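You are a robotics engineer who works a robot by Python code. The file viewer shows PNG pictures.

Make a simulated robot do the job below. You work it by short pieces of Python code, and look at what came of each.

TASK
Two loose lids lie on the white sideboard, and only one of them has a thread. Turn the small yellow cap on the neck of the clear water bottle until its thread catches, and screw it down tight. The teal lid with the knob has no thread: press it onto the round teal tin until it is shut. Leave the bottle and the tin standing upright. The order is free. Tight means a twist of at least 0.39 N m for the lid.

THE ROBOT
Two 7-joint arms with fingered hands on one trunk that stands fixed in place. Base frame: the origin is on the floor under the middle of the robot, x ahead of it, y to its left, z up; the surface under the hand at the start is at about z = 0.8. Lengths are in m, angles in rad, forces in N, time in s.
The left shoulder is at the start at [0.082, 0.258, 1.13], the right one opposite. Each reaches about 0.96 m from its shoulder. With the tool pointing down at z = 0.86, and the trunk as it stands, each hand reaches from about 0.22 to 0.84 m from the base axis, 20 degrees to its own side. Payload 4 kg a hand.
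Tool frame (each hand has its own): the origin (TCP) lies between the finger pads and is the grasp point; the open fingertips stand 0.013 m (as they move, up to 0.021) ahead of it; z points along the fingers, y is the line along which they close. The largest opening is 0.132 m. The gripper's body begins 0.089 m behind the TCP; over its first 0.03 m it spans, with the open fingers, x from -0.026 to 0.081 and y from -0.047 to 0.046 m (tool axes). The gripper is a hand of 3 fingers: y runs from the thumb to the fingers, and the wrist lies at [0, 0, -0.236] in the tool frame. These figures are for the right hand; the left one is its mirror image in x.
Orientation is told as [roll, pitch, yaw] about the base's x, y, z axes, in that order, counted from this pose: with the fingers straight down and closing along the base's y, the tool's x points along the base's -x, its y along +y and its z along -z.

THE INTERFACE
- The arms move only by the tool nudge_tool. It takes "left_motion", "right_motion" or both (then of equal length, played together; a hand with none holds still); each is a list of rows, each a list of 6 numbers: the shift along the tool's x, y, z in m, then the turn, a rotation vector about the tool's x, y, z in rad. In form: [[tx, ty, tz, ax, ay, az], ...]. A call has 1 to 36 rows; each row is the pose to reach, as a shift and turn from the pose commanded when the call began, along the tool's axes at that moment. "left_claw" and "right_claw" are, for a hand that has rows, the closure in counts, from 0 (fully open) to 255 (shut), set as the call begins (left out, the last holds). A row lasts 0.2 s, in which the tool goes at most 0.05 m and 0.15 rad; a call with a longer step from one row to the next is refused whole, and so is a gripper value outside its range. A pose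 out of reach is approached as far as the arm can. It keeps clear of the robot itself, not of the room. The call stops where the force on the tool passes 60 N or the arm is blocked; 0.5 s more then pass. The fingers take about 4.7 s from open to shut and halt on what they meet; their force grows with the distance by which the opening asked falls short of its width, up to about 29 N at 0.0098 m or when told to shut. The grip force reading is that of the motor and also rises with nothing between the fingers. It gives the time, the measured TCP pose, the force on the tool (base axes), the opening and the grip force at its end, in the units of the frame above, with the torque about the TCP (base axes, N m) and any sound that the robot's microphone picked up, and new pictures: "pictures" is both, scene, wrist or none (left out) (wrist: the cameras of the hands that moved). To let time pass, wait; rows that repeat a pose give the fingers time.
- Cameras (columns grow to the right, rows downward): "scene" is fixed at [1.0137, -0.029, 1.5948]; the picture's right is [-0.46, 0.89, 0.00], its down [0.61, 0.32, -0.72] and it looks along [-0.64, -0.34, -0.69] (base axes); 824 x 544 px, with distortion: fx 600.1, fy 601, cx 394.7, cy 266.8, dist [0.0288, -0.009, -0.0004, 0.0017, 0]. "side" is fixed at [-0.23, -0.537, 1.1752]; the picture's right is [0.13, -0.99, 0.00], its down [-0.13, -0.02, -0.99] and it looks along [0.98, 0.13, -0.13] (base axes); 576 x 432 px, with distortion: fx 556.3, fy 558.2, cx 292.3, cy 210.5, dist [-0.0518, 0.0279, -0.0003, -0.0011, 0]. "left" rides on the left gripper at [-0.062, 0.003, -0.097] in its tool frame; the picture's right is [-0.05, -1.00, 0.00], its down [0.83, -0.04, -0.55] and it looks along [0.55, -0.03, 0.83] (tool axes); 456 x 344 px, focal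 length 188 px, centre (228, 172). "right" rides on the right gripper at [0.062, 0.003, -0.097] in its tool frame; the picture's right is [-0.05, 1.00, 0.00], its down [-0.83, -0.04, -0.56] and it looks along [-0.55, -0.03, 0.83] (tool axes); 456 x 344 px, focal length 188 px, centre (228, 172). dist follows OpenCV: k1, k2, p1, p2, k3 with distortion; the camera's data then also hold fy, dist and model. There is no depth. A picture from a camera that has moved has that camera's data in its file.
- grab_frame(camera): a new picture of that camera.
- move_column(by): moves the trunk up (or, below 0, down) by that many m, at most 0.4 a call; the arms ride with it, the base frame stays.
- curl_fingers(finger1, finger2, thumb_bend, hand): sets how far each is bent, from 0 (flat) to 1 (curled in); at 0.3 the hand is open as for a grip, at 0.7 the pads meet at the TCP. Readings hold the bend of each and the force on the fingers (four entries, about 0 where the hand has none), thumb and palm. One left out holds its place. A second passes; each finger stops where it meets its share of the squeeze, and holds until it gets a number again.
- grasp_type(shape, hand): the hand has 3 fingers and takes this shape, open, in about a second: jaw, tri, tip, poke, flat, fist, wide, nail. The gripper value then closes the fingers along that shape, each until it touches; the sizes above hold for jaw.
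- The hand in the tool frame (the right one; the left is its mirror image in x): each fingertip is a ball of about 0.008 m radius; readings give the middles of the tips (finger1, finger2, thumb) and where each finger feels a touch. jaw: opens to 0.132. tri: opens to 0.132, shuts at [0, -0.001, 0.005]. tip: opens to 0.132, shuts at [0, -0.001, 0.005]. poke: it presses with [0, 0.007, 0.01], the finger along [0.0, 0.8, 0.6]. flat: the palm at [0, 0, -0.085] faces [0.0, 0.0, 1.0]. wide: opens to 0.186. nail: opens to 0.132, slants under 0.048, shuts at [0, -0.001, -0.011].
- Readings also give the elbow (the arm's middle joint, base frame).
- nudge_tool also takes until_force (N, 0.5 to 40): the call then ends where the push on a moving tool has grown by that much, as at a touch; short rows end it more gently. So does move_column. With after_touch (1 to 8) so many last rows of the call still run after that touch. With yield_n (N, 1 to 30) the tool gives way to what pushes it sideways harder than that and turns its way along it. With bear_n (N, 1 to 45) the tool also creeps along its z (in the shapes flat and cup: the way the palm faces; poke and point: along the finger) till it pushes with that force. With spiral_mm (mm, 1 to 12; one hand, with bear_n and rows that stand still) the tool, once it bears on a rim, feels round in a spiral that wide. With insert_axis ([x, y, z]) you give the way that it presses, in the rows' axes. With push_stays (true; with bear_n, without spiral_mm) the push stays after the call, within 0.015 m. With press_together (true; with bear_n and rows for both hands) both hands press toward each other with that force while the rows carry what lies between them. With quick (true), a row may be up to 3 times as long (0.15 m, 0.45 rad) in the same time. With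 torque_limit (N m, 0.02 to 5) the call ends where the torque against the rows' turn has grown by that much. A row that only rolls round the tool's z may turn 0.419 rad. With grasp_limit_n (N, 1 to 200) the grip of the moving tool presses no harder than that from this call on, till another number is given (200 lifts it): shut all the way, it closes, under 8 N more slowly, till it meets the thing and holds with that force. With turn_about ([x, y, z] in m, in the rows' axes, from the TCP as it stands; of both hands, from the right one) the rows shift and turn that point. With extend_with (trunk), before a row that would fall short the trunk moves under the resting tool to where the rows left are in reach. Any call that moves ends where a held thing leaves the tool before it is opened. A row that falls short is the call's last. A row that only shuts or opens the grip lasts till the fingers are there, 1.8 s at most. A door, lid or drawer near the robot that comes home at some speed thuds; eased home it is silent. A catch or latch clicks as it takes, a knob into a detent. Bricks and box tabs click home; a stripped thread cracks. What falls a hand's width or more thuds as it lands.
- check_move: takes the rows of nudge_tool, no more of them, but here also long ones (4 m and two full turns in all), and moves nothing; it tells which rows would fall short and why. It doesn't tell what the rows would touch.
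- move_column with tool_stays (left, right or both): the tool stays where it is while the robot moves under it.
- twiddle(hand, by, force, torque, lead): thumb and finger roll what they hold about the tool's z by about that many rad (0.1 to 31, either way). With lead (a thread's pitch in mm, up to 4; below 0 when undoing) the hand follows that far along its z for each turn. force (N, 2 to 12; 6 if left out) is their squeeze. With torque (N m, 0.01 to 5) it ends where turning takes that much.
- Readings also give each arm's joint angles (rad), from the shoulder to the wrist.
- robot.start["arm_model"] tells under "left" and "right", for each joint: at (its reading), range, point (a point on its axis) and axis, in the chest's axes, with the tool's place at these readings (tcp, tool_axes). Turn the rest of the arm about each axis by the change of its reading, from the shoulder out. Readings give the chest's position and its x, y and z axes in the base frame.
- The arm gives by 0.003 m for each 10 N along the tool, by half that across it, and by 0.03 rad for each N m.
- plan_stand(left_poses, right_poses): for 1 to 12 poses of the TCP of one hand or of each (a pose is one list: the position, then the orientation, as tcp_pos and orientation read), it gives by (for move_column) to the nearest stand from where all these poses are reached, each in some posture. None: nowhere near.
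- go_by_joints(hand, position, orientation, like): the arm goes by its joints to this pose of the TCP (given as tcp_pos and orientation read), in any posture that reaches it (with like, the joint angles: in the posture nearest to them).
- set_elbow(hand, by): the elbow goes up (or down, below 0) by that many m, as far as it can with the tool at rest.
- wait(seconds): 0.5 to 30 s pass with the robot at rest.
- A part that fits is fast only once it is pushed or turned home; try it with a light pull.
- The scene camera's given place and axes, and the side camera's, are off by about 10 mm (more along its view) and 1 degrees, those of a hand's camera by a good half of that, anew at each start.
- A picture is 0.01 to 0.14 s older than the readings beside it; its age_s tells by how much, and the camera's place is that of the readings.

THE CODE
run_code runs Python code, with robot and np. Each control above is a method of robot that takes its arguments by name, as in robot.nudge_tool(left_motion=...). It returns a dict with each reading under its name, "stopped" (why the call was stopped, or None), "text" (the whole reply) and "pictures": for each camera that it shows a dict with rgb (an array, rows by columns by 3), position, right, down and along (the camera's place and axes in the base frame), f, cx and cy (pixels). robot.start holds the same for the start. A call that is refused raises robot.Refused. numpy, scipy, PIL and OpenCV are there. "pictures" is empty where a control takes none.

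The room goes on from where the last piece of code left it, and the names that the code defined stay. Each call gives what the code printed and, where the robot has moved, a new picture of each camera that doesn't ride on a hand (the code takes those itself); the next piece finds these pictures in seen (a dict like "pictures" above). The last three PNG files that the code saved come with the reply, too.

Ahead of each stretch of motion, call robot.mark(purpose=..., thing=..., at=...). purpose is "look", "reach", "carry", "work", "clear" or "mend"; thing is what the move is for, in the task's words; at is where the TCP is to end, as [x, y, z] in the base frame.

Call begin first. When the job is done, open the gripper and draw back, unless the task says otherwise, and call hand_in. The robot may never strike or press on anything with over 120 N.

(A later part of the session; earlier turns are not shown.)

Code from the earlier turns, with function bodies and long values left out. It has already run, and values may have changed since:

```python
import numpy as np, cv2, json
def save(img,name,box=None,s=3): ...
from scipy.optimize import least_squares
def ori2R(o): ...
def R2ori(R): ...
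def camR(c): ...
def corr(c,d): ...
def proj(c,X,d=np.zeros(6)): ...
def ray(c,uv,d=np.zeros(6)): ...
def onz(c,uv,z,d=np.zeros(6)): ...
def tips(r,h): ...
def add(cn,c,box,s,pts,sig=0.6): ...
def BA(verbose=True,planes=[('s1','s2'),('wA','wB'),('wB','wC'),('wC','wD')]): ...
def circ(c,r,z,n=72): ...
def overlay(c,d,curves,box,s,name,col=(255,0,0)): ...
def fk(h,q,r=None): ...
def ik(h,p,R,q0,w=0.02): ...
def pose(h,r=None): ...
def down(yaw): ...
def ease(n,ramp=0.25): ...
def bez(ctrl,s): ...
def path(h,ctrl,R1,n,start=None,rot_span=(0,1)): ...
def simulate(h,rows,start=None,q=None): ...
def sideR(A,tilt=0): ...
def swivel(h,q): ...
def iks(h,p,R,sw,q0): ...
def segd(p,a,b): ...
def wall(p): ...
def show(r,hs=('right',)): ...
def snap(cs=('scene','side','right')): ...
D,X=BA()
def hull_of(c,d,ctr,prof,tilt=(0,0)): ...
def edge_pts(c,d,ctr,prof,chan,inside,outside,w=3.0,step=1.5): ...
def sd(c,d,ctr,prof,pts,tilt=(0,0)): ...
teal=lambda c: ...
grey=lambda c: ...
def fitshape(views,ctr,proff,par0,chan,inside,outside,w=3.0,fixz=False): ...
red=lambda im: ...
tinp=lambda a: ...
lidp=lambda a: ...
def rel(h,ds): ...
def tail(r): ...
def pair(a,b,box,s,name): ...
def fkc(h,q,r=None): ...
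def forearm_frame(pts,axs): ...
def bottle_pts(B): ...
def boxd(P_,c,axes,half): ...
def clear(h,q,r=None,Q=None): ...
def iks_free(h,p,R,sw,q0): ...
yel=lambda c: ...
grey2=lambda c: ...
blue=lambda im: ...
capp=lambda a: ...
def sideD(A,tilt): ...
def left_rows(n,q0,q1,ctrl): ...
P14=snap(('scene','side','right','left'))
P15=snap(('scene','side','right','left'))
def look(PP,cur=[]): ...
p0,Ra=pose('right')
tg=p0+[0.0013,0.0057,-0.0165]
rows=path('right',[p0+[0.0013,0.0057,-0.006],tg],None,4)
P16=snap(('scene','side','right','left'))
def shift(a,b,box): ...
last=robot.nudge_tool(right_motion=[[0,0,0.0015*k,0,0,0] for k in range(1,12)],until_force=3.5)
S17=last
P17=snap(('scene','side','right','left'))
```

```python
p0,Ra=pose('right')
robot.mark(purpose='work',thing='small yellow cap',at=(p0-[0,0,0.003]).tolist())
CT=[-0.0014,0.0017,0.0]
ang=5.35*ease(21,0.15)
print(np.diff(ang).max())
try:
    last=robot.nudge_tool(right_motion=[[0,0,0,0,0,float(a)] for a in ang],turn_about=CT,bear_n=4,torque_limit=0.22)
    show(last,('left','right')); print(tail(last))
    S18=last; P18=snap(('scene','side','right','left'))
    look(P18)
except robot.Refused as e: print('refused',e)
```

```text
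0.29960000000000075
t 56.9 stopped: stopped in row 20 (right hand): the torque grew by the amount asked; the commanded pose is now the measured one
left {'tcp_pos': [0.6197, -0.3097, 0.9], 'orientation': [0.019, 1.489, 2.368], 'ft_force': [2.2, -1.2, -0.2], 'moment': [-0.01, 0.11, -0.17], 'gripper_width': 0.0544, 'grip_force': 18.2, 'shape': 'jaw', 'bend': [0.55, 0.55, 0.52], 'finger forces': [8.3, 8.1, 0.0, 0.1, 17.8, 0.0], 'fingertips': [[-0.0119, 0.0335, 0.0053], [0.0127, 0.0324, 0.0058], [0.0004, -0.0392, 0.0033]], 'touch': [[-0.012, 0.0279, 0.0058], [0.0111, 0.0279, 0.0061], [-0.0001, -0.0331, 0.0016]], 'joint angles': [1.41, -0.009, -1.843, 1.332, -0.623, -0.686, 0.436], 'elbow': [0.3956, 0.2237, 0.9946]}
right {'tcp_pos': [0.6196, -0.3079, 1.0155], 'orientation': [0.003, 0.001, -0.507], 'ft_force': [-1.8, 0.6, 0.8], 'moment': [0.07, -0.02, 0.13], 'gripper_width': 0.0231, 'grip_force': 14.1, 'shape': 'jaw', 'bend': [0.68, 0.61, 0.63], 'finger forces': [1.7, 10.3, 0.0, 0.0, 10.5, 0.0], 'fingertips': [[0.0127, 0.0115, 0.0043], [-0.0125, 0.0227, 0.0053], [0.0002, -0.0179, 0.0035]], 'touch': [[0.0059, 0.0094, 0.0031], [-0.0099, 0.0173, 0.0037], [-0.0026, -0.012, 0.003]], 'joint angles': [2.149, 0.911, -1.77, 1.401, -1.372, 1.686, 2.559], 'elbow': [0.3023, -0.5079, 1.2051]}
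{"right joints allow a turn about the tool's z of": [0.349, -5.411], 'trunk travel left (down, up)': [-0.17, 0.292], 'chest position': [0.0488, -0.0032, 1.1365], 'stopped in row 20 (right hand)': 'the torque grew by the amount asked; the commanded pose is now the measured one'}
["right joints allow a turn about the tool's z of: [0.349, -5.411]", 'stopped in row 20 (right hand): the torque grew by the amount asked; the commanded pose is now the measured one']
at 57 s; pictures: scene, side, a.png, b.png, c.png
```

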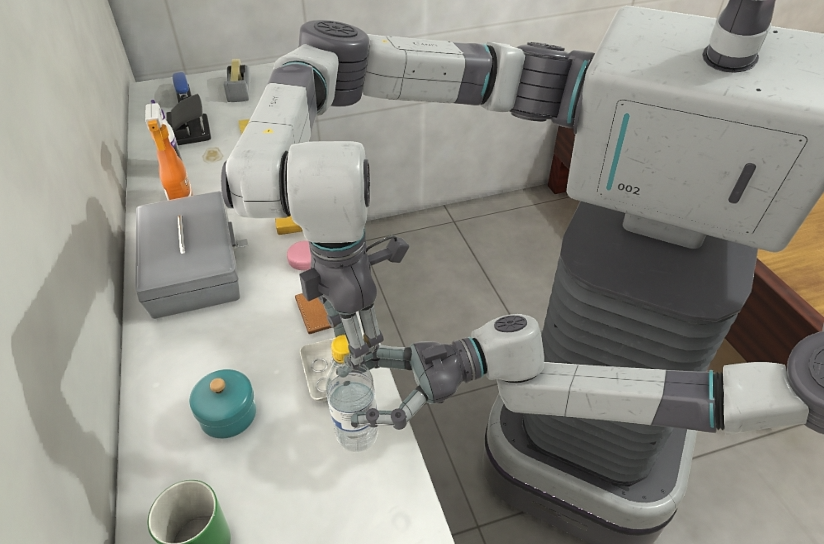

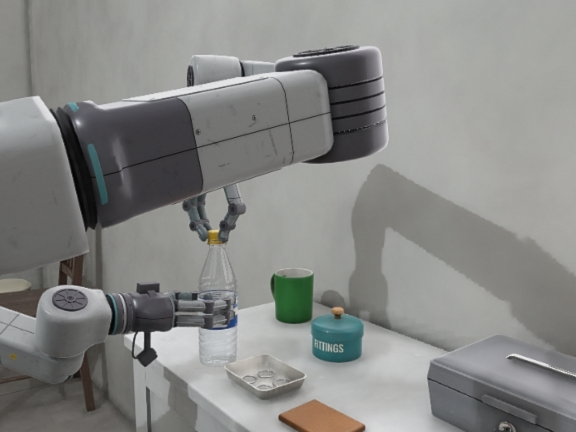

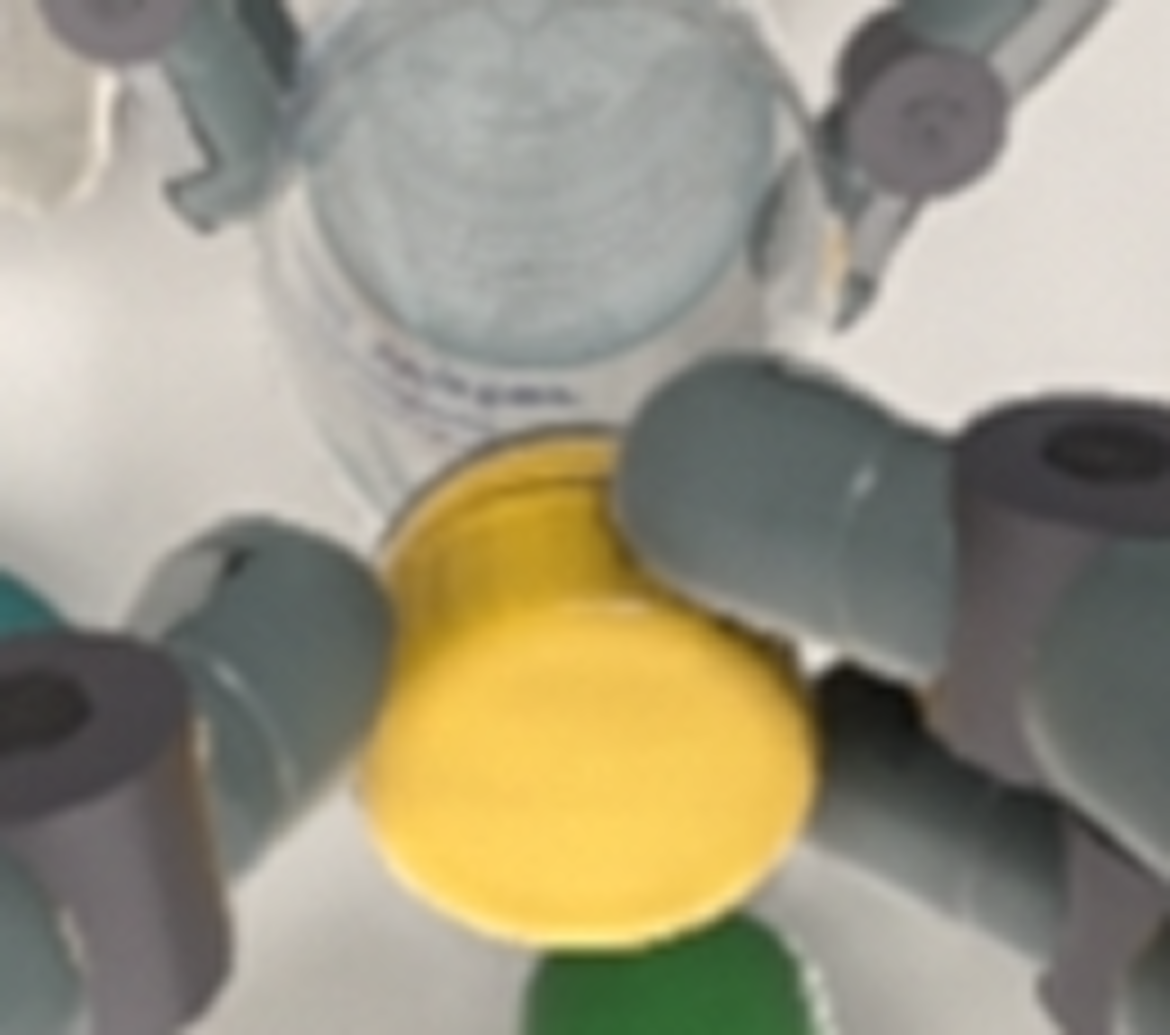

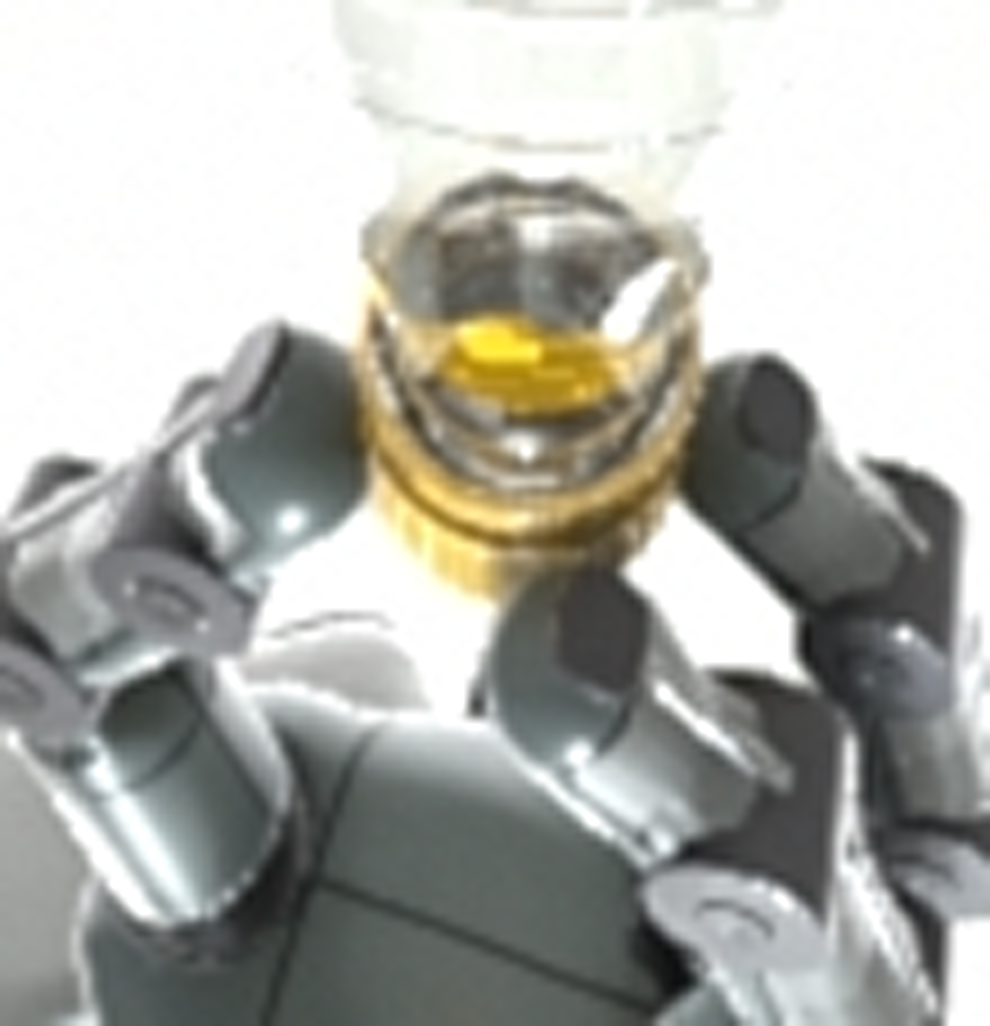

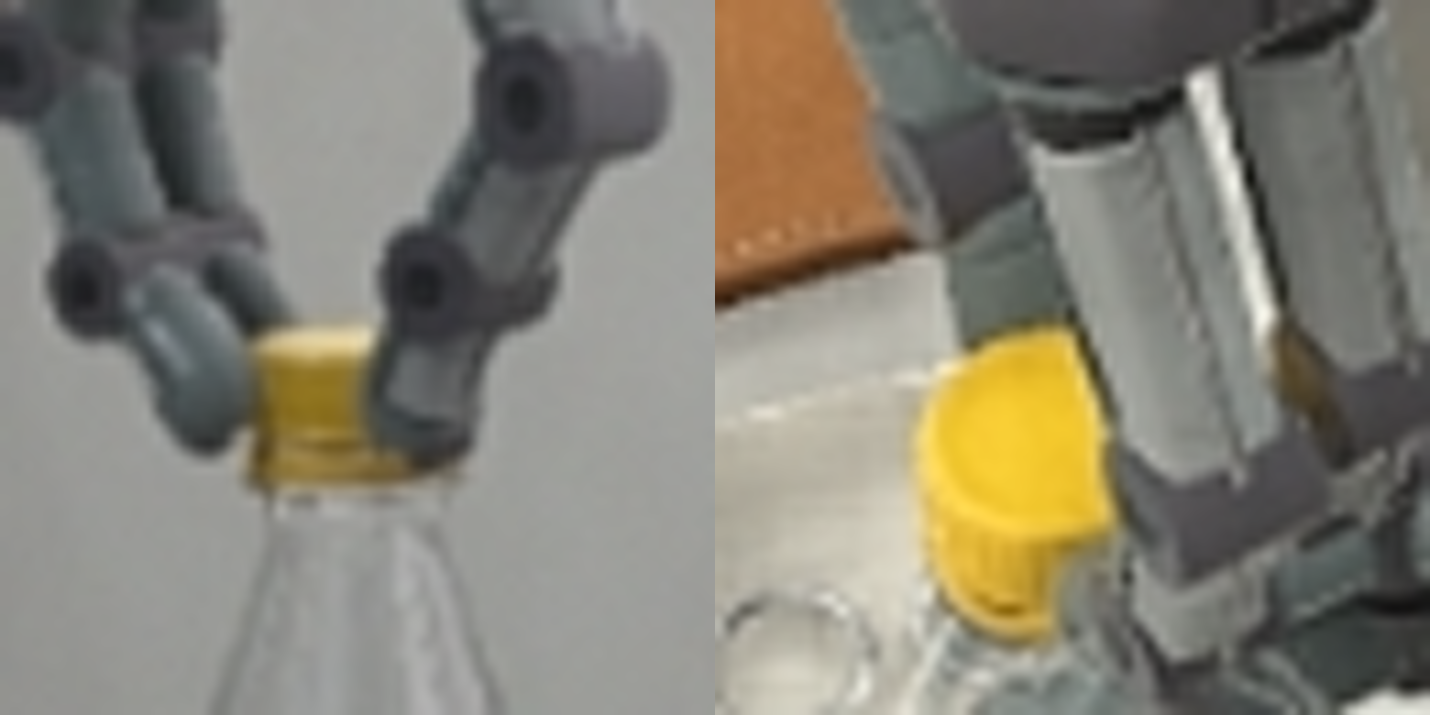

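```python
p0,Ra=pose('right')
robot.mark(purpose='work',thing='small yellow cap',at=p0.tolist())
ang=np.r_[0,0,0,-1.4*ease(7,0.25)]
last=robot.nudge_tool(right_motion=[[0,0,0,0,0,float(a)] for a in ang],left_motion=[[0]*6]*len(ang),right_claw=150,grasp_limit_n=24)
show(last,('left','right')); print(tail(last))
S19=last; P19=snap(('scene','side','right','left'))
look(P19)
save(np.hstack([x['side']['rgb'][215:375,180:260] for x in (P14,P17,P18,P19)]),'b.png',s=5)
```

```text
t 60.2 stopped: None
left {'tcp_pos': [0.6194, -0.3096, 0.8999], 'orientation': [0.003, 1.489, 2.353], 'ft_force': [-0.2, -0.2, -0.6], 'moment': [-0.01, -0.01, 0.01], 'gripper_width': 0.0536, 'grip_force': 24.2, 'shape': 'jaw', 'bend': [0.55, 0.55, 0.53], 'finger forces': [11.1, 11.2, 0.1, 0.0, 21.8, 0.0], 'fingertips': [[-0.0119, 0.0335, 0.0053], [0.0127, 0.0324, 0.0058], [0.0006, -0.0379, 0.0044]], 'touch': [[-0.0122, 0.0285, 0.0061], [0.0108, 0.0276, 0.006], [0.0008, -0.0316, 0.0038]], 'joint angles': [1.408, -0.01, -1.843, 1.333, -0.618, -0.695, 0.429], 'elbow': [0.3924, 0.225, 0.9965]}
right {'tcp_pos': [0.6205, -0.3083, 1.0153], 'orientation': [0.004, 0.0, 0.886], 'ft_force': [-0.2, -0.4, -0.4], 'moment': [0.02, 0.03, 0.01], 'gripper_width': 0.0548, 'grip_force': 0.1, 'shape': 'jaw', 'bend': [0.54, 0.53, 0.53], 'finger forces': [0.1, 0.1, 0.0, 0.0, 0.0, 0.0], 'fingertips': [[0.0115, 0.0348, 0.0039], [-0.0124, 0.0361, 0.0042], [0.0002, -0.0368, 0.0039]], 'joint angles': [2.11, 0.909, -1.717, 1.395, -1.396, 1.71, 1.169], 'elbow': [0.3076, -0.5086, 1.1971]}
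{"left joints allow a turn about the tool's z of": [4.189, -2.443], "right joints allow a turn about the tool's z of": [1.745, -4.014], 'trunk travel left (down, up)': [-0.17, 0.292], 'chest position': [0.0487, -0.0031, 1.1363]}
["left joints allow a turn about the tool's z of: [4.189, -2.443]", "right joints allow a turn about the tool's z of: [1.745, -4.014]"]
at 60 s; pictures: scene, side, a.png, c.png, b.png
```

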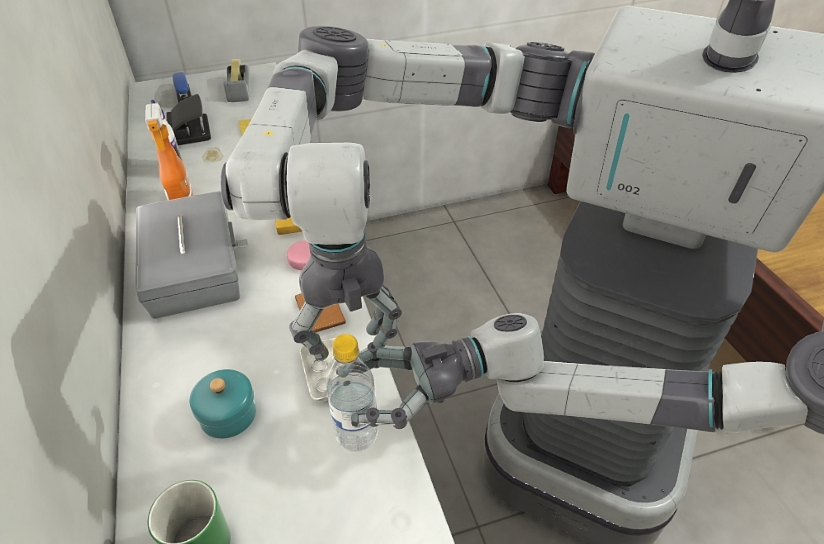

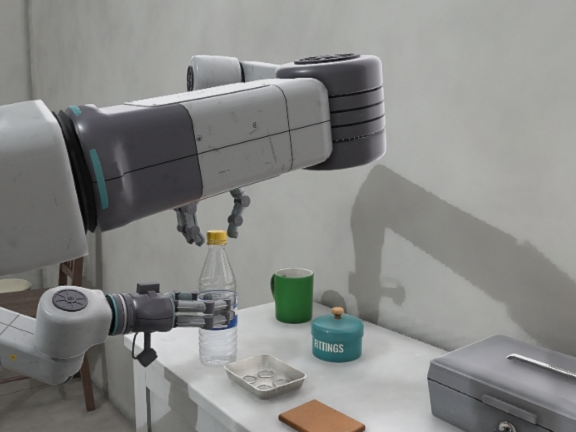

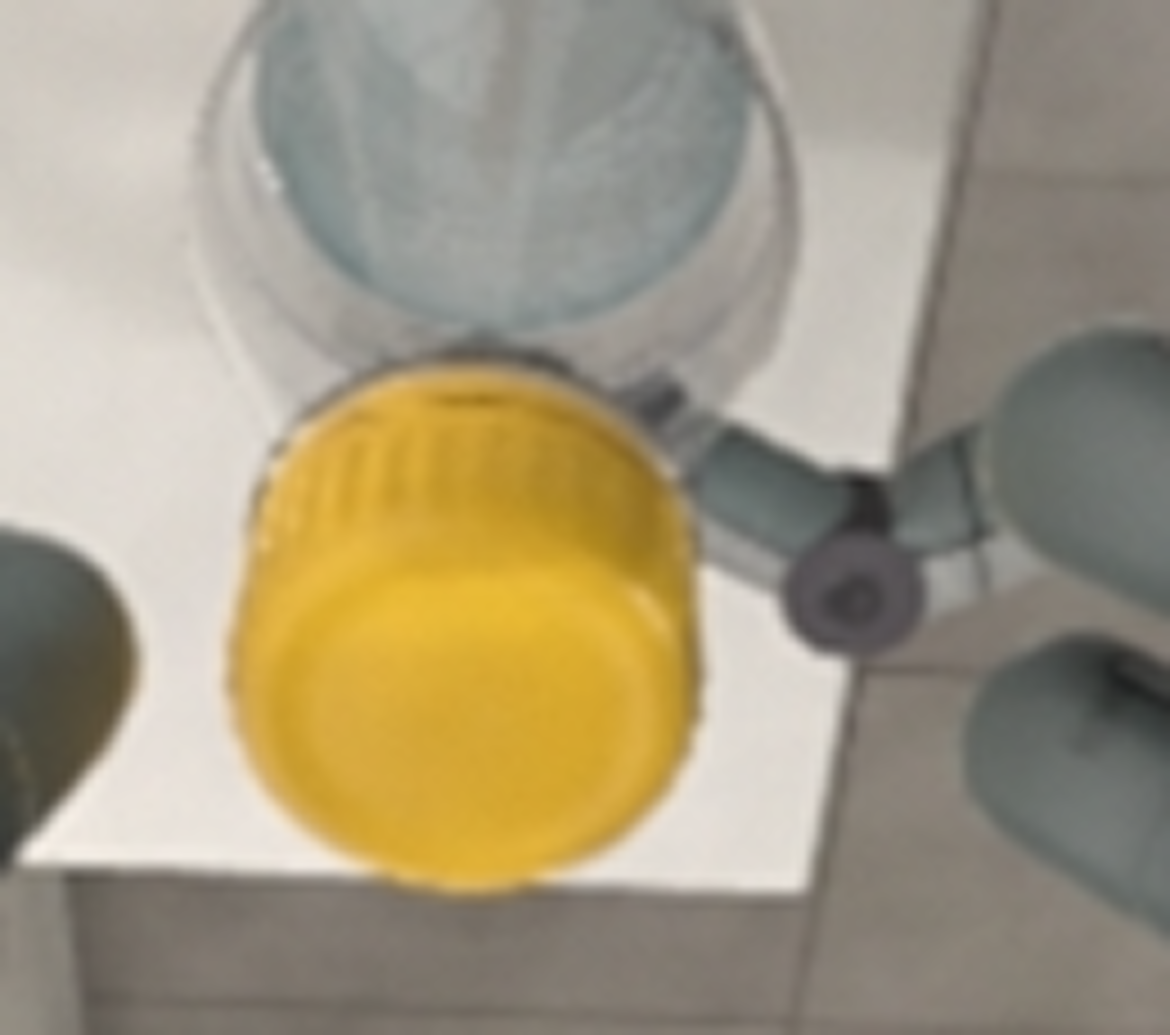

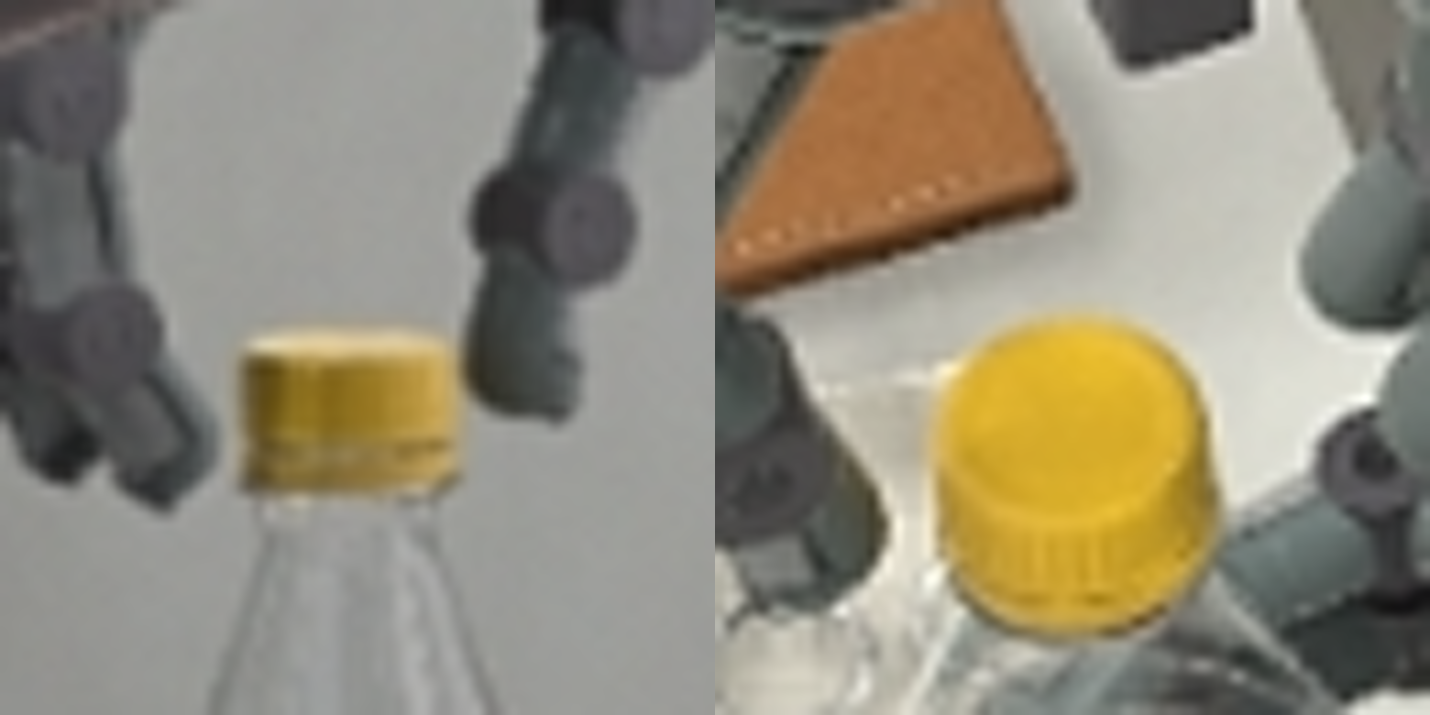

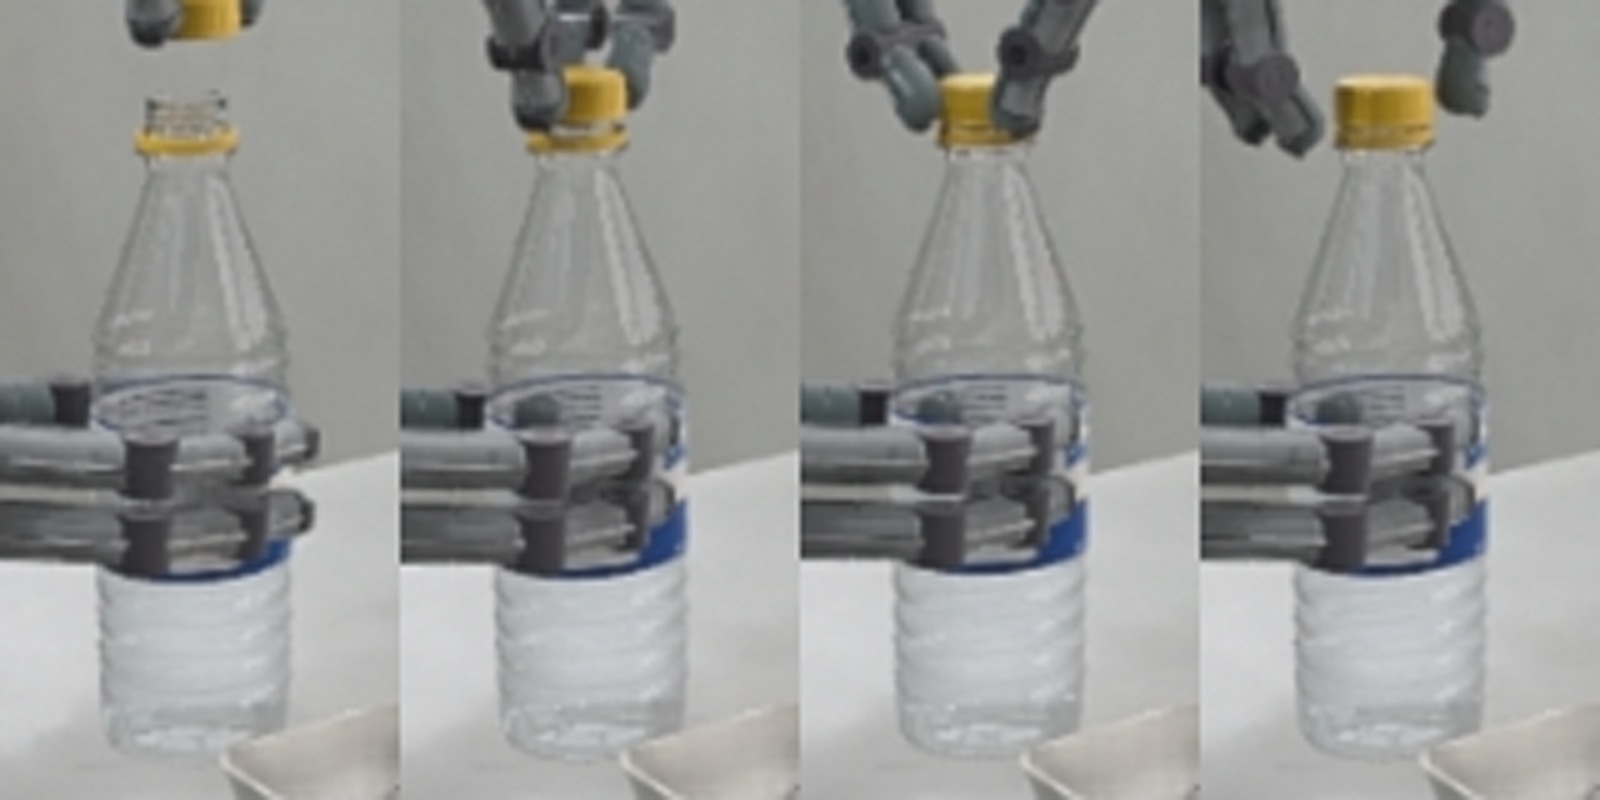

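```python
def fitcap(PP,SS,pts,z0):
    c=PP['right']; p,R=pose('right',SS); uv=np.array(pts)/9+[170,100]
    out=[]
    for free in (0,1):
        f=lambda x:np.r_[sd(c,D['right'],p+R@x,capp([0.0151,0.013]),uv),(x[2]-z0)*(1e4 if not free else 1)]
        s=least_squares(f,[0,0,z0],x_scale=0.001); out.append((s.x,s.fun.std().round(2)))
    return out
print(fitcap(P17,S17,[(360,560),(420,445),(500,402),(580,391),(660,405),(810,680),(790,760),(720,835),(580,866),(450,828),(380,755)],0.0135))
print(fitcap(P19,S19,[(228,680),(250,770),(330,855),(470,892),(600,855),(680,770),(703,680),(240,590),(697,570)],0.0122))
print(fitcap(P18,S18,[(357,790),(400,875),(490,935),(590,950),(700,920),(780,860),(820,760)],0.0122))
```

```text
[(array([-0.0035,  0.0036,  0.0135]), np.float64(0.58)), (array([-0.002 ,  0.0036,  0.0111]), np.float64(0.53))]
[(array([-0.003 , -0.0065,  0.0122]), np.float64(0.55)), (array([-0.0014, -0.0064,  0.0103]), np.float64(0.49))]
[(array([-0.0107,  0.0012,  0.0122]), np.float64(0.29)), (array([-0.009 ,  0.0011,  0.0105]), np.float64(0.17))]
at 60 s; pictures: none, as the robot has not moved
```

```python
d=np.array([-0.003,-0.0086,0.0003])
rows=[list(d*k)+[0,0,0] for k in (0.45,0.85,1,1,1,1,1,1,1,1)]
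last=robot.nudge_tool(right_motion=rows,right_claw=255,grasp_limit_n=200)
show(last,('left','right')); print(tail(last))
S20=last; P20=snap(('scene','side','right','left'))
look(P20)
```

```text
t 62.3 stopped: None
left {'tcp_pos': [0.6195, -0.3098, 0.8999], 'orientation': [-0.003, 1.488, 2.347], 'ft_force': [0.8, -0.1, 0.3], 'mean force': [0.2, -0.17, 0.19], 'moment': [-0.01, -0.02, 0.02], 'gripper_width': 0.0536, 'grip_force': 23.7, 'shape': 'jaw', 'bend': [0.55, 0.55, 0.53], 'finger forces': [11.1, 11.0, 0.0, 0.0, 21.8, 0.0], 'fingertips': [[-0.0119, 0.0335, 0.0053], [0.0127, 0.0324, 0.0058], [0.0006, -0.0379, 0.0044]], 'touch': [[-0.0128, 0.0273, 0.0065], [0.0107, 0.0277, 0.0066], [0.0005, -0.032, 0.0032]], 'joint angles': [1.408, -0.01, -1.843, 1.333, -0.618, -0.695, 0.429], 'elbow': [0.3924, 0.225, 0.9965]}
right {'tcp_pos': [0.628, -0.3116, 1.0149], 'orientation': [0.006, 0.001, 0.88], 'ft_force': [0.2, -0.4, -0.2], 'mean force': [-0.14, 0.34, 0.26], 'moment': [0.04, 0.04, 0.02], 'gripper_width': 0.0235, 'grip_force': 21.9, 'shape': 'jaw', 'bend': [0.63, 0.64, 0.63], 'finger forces': [11.6, 9.3, 0.1, 0.0, 19.0, 0.0], 'fingertips': [[0.0117, 0.0205, 0.0052], [-0.0123, 0.0184, 0.0044], [-0.0004, -0.0183, 0.0042]], 'touch': [[0.0081, 0.0155, 0.0053], [-0.008, 0.0148, 0.0048], [0.0005, -0.0129, 0.0028]], 'joint angles': [2.105, 0.895, -1.717, 1.36, -1.4, 1.71, 1.15], 'elbow': [0.3078, -0.5041, 1.1961]}
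{"right joints allow a turn about the tool's z of": [1.92, -4.014], 'trunk travel left (down, up)': [-0.17, 0.292], 'chest position': [0.0489, -0.0032, 1.1362]}
["right joints allow a turn about the tool's z of: [1.92, -4.014]"]
at 62 s; pictures: scene, side, a.png, b.png, c.png
```

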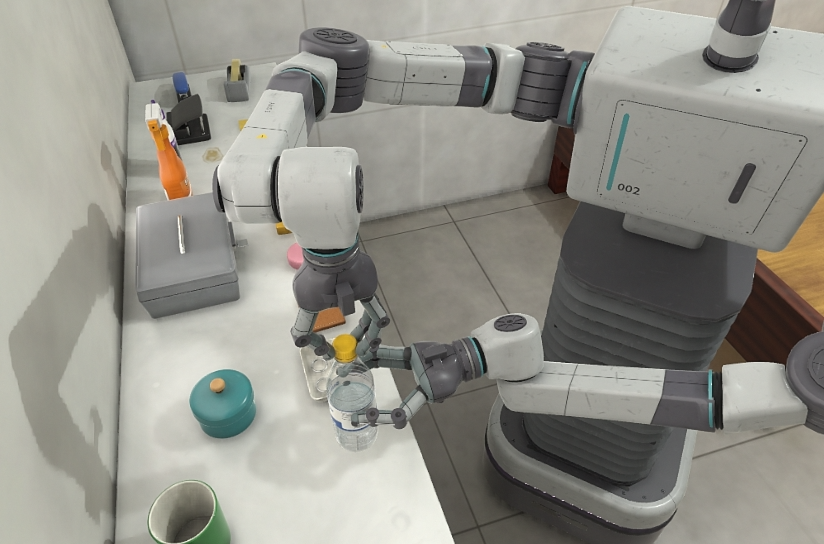

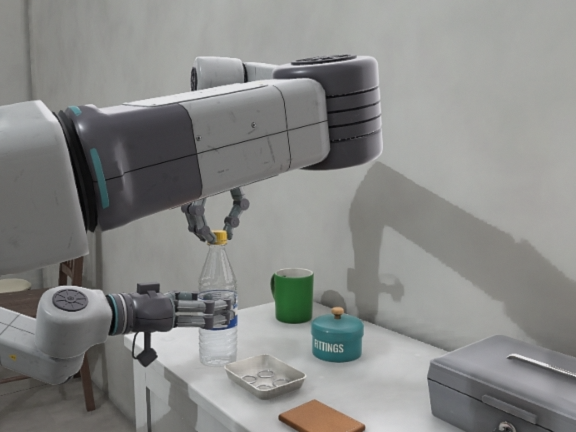

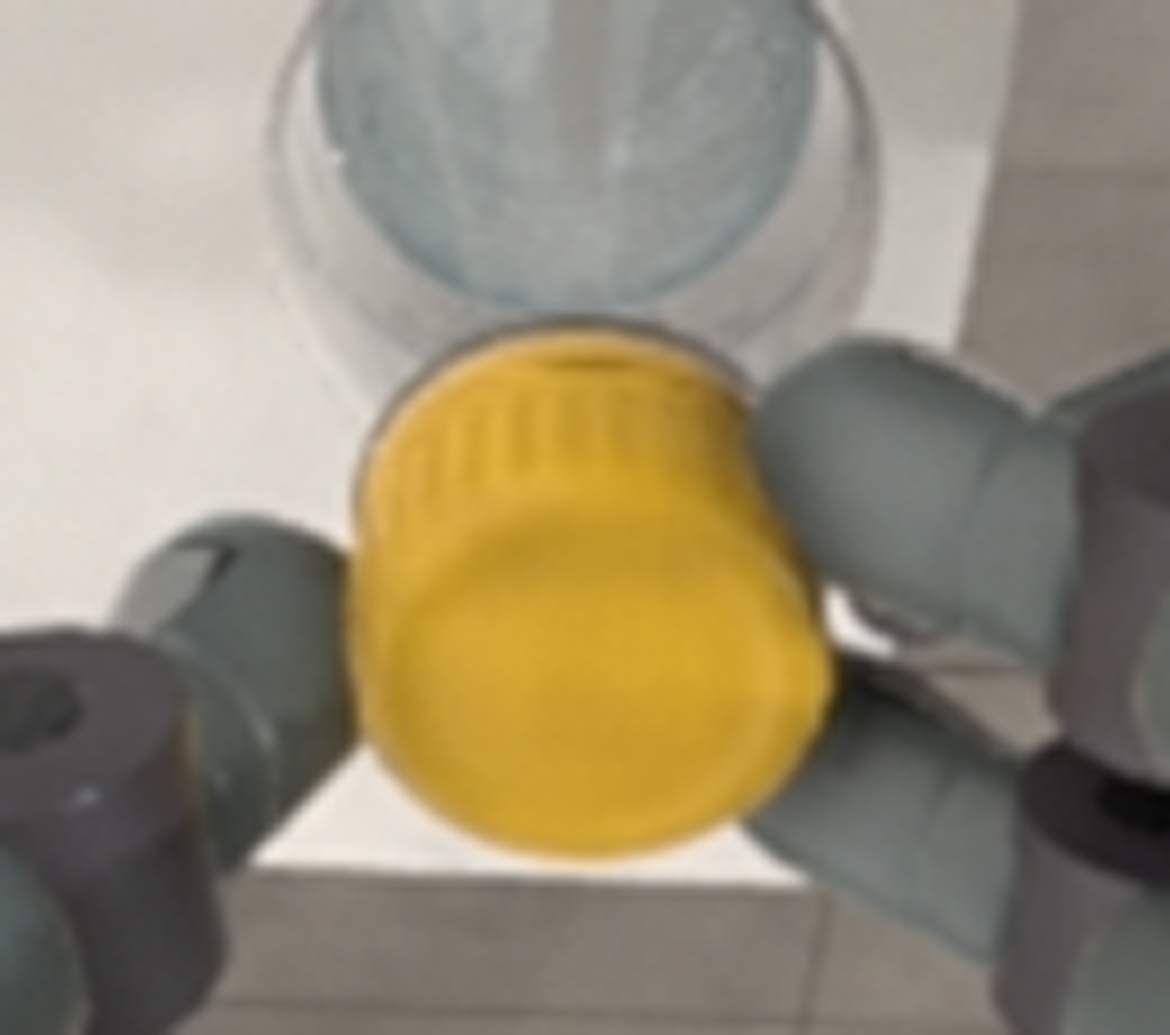

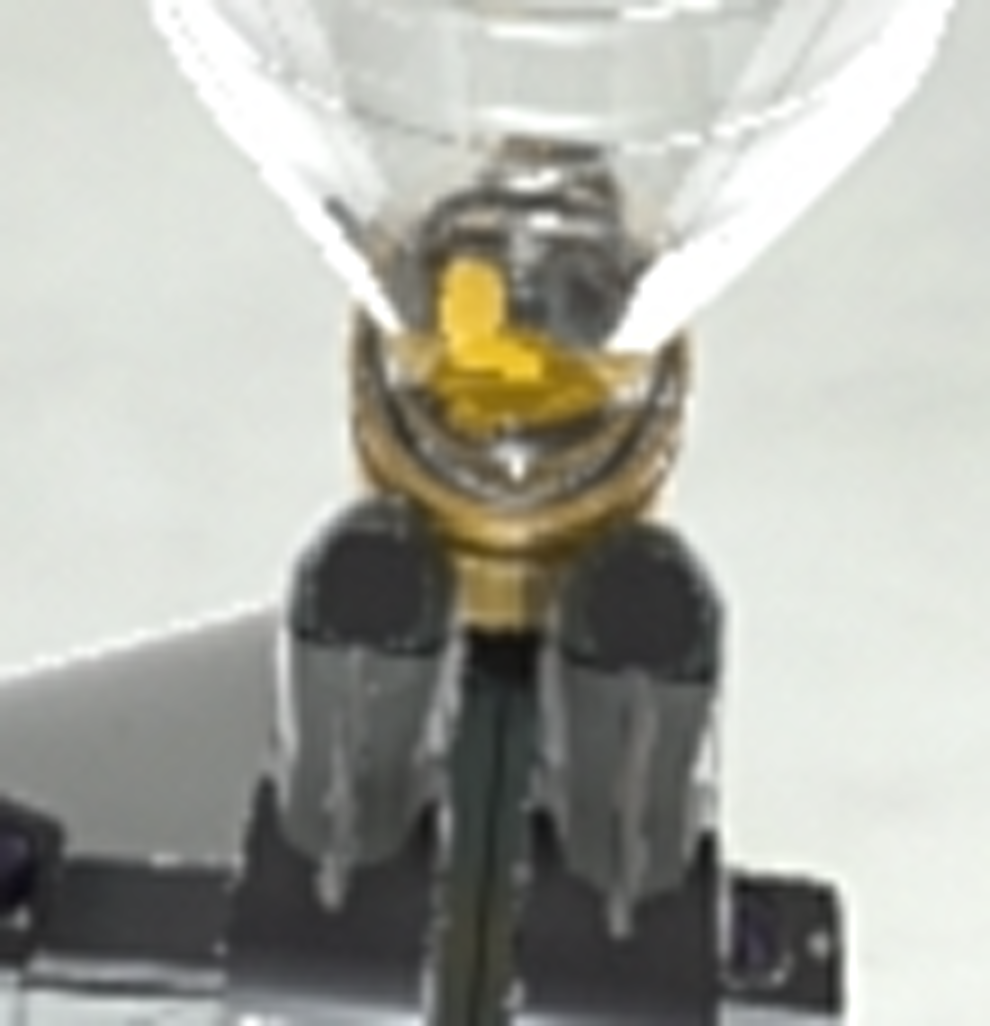

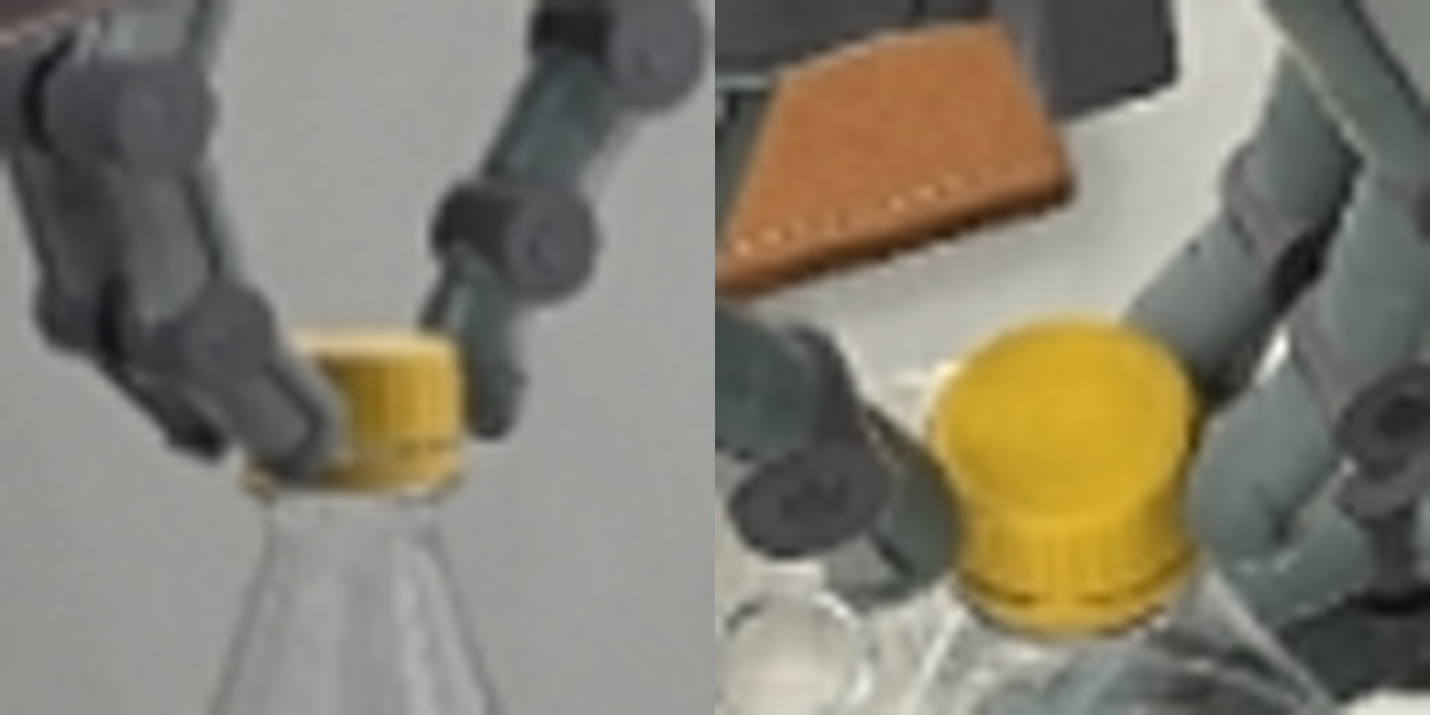

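```python
ang=np.cumsum([0.02,0.04]+[0.05]*10)
last=robot.nudge_tool(right_motion=[[0,0,0.0004*a,0,0,float(a)] for a in ang],turn_about=[0.001,0.002,0],torque_limit=0.48)
show(last,('left','right')); print(tail(last))
S21=last; P21=snap(('scene','side','right','left'))
look(P21)
pair(P20['left'],P21['left'],(120,0,350,344),3,'b.png')
```

```text
t 67.6 stopped: stopped in row 12 (right hand): the torque grew by the amount asked; the commanded pose is now the measured one
left {'tcp_pos': [0.6203, -0.3102, 0.9015], 'orientation': [0.1, 1.487, 2.426], 'ft_force': [2.2, -0.9, -0.6], 'moment': [-0.01, 0.13, -0.36], 'gripper_width': 0.0541, 'grip_force': 24.1, 'shape': 'jaw', 'bend': [0.55, 0.55, 0.52], 'finger forces': [11.7, 11.2, 0.0, 0.0, 24.9, 0.0], 'fingertips': [[-0.0119, 0.0335, 0.0053], [0.0122, 0.0321, 0.005], [0.0006, -0.0379, 0.0044]], 'touch': [[-0.0117, 0.0288, 0.0056], [0.0106, 0.027, 0.0053], [0.0001, -0.0329, 0.0035]], 'joint angles': [1.412, -0.002, -1.836, 1.328, -0.639, -0.654, 0.454], 'elbow': [0.3954, 0.231, 0.9967]}
right {'tcp_pos': [0.6277, -0.3121, 1.015], 'orientation': [0.006, 0.001, 0.409], 'ft_force': [-1.7, -0.3, -0.5], 'moment': [0.05, 0.05, 0.39], 'gripper_width': 0.0229, 'grip_force': 29.6, 'shape': 'jaw', 'bend': [0.65, 0.63, 0.63], 'finger forces': [19.6, 13.9, 0.1, 0.0, 26.2, 0.0], 'fingertips': [[0.0116, 0.0165, 0.0052], [-0.012, 0.0193, 0.0043], [-0.0004, -0.0183, 0.0042]], 'touch': [[0.0076, 0.0148, 0.0052], [-0.0085, 0.0154, 0.0052], [-0.0001, -0.0137, 0.0029]], 'joint angles': [2.103, 0.899, -1.714, 1.36, -1.398, 1.71, 1.623], 'elbow': [0.3088, -0.5047, 1.1971]}
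{"right joints allow a turn about the tool's z of": [1.396, -4.538], 'trunk travel left (down, up)': [-0.169, 0.292], 'chest position': [0.0489, -0.0032, 1.1362], 'stopped in row 12 (right hand)': 'the torque grew by the amount asked; the commanded pose is now the measured one'}
["right joints allow a turn about the tool's z of: [1.396, -4.538]", 'stopped in row 12 (right hand): the torque grew by the amount asked; the commanded pose is now the measured one']
at 68 s; pictures: scene, side, a.png, c.png, b.png
```

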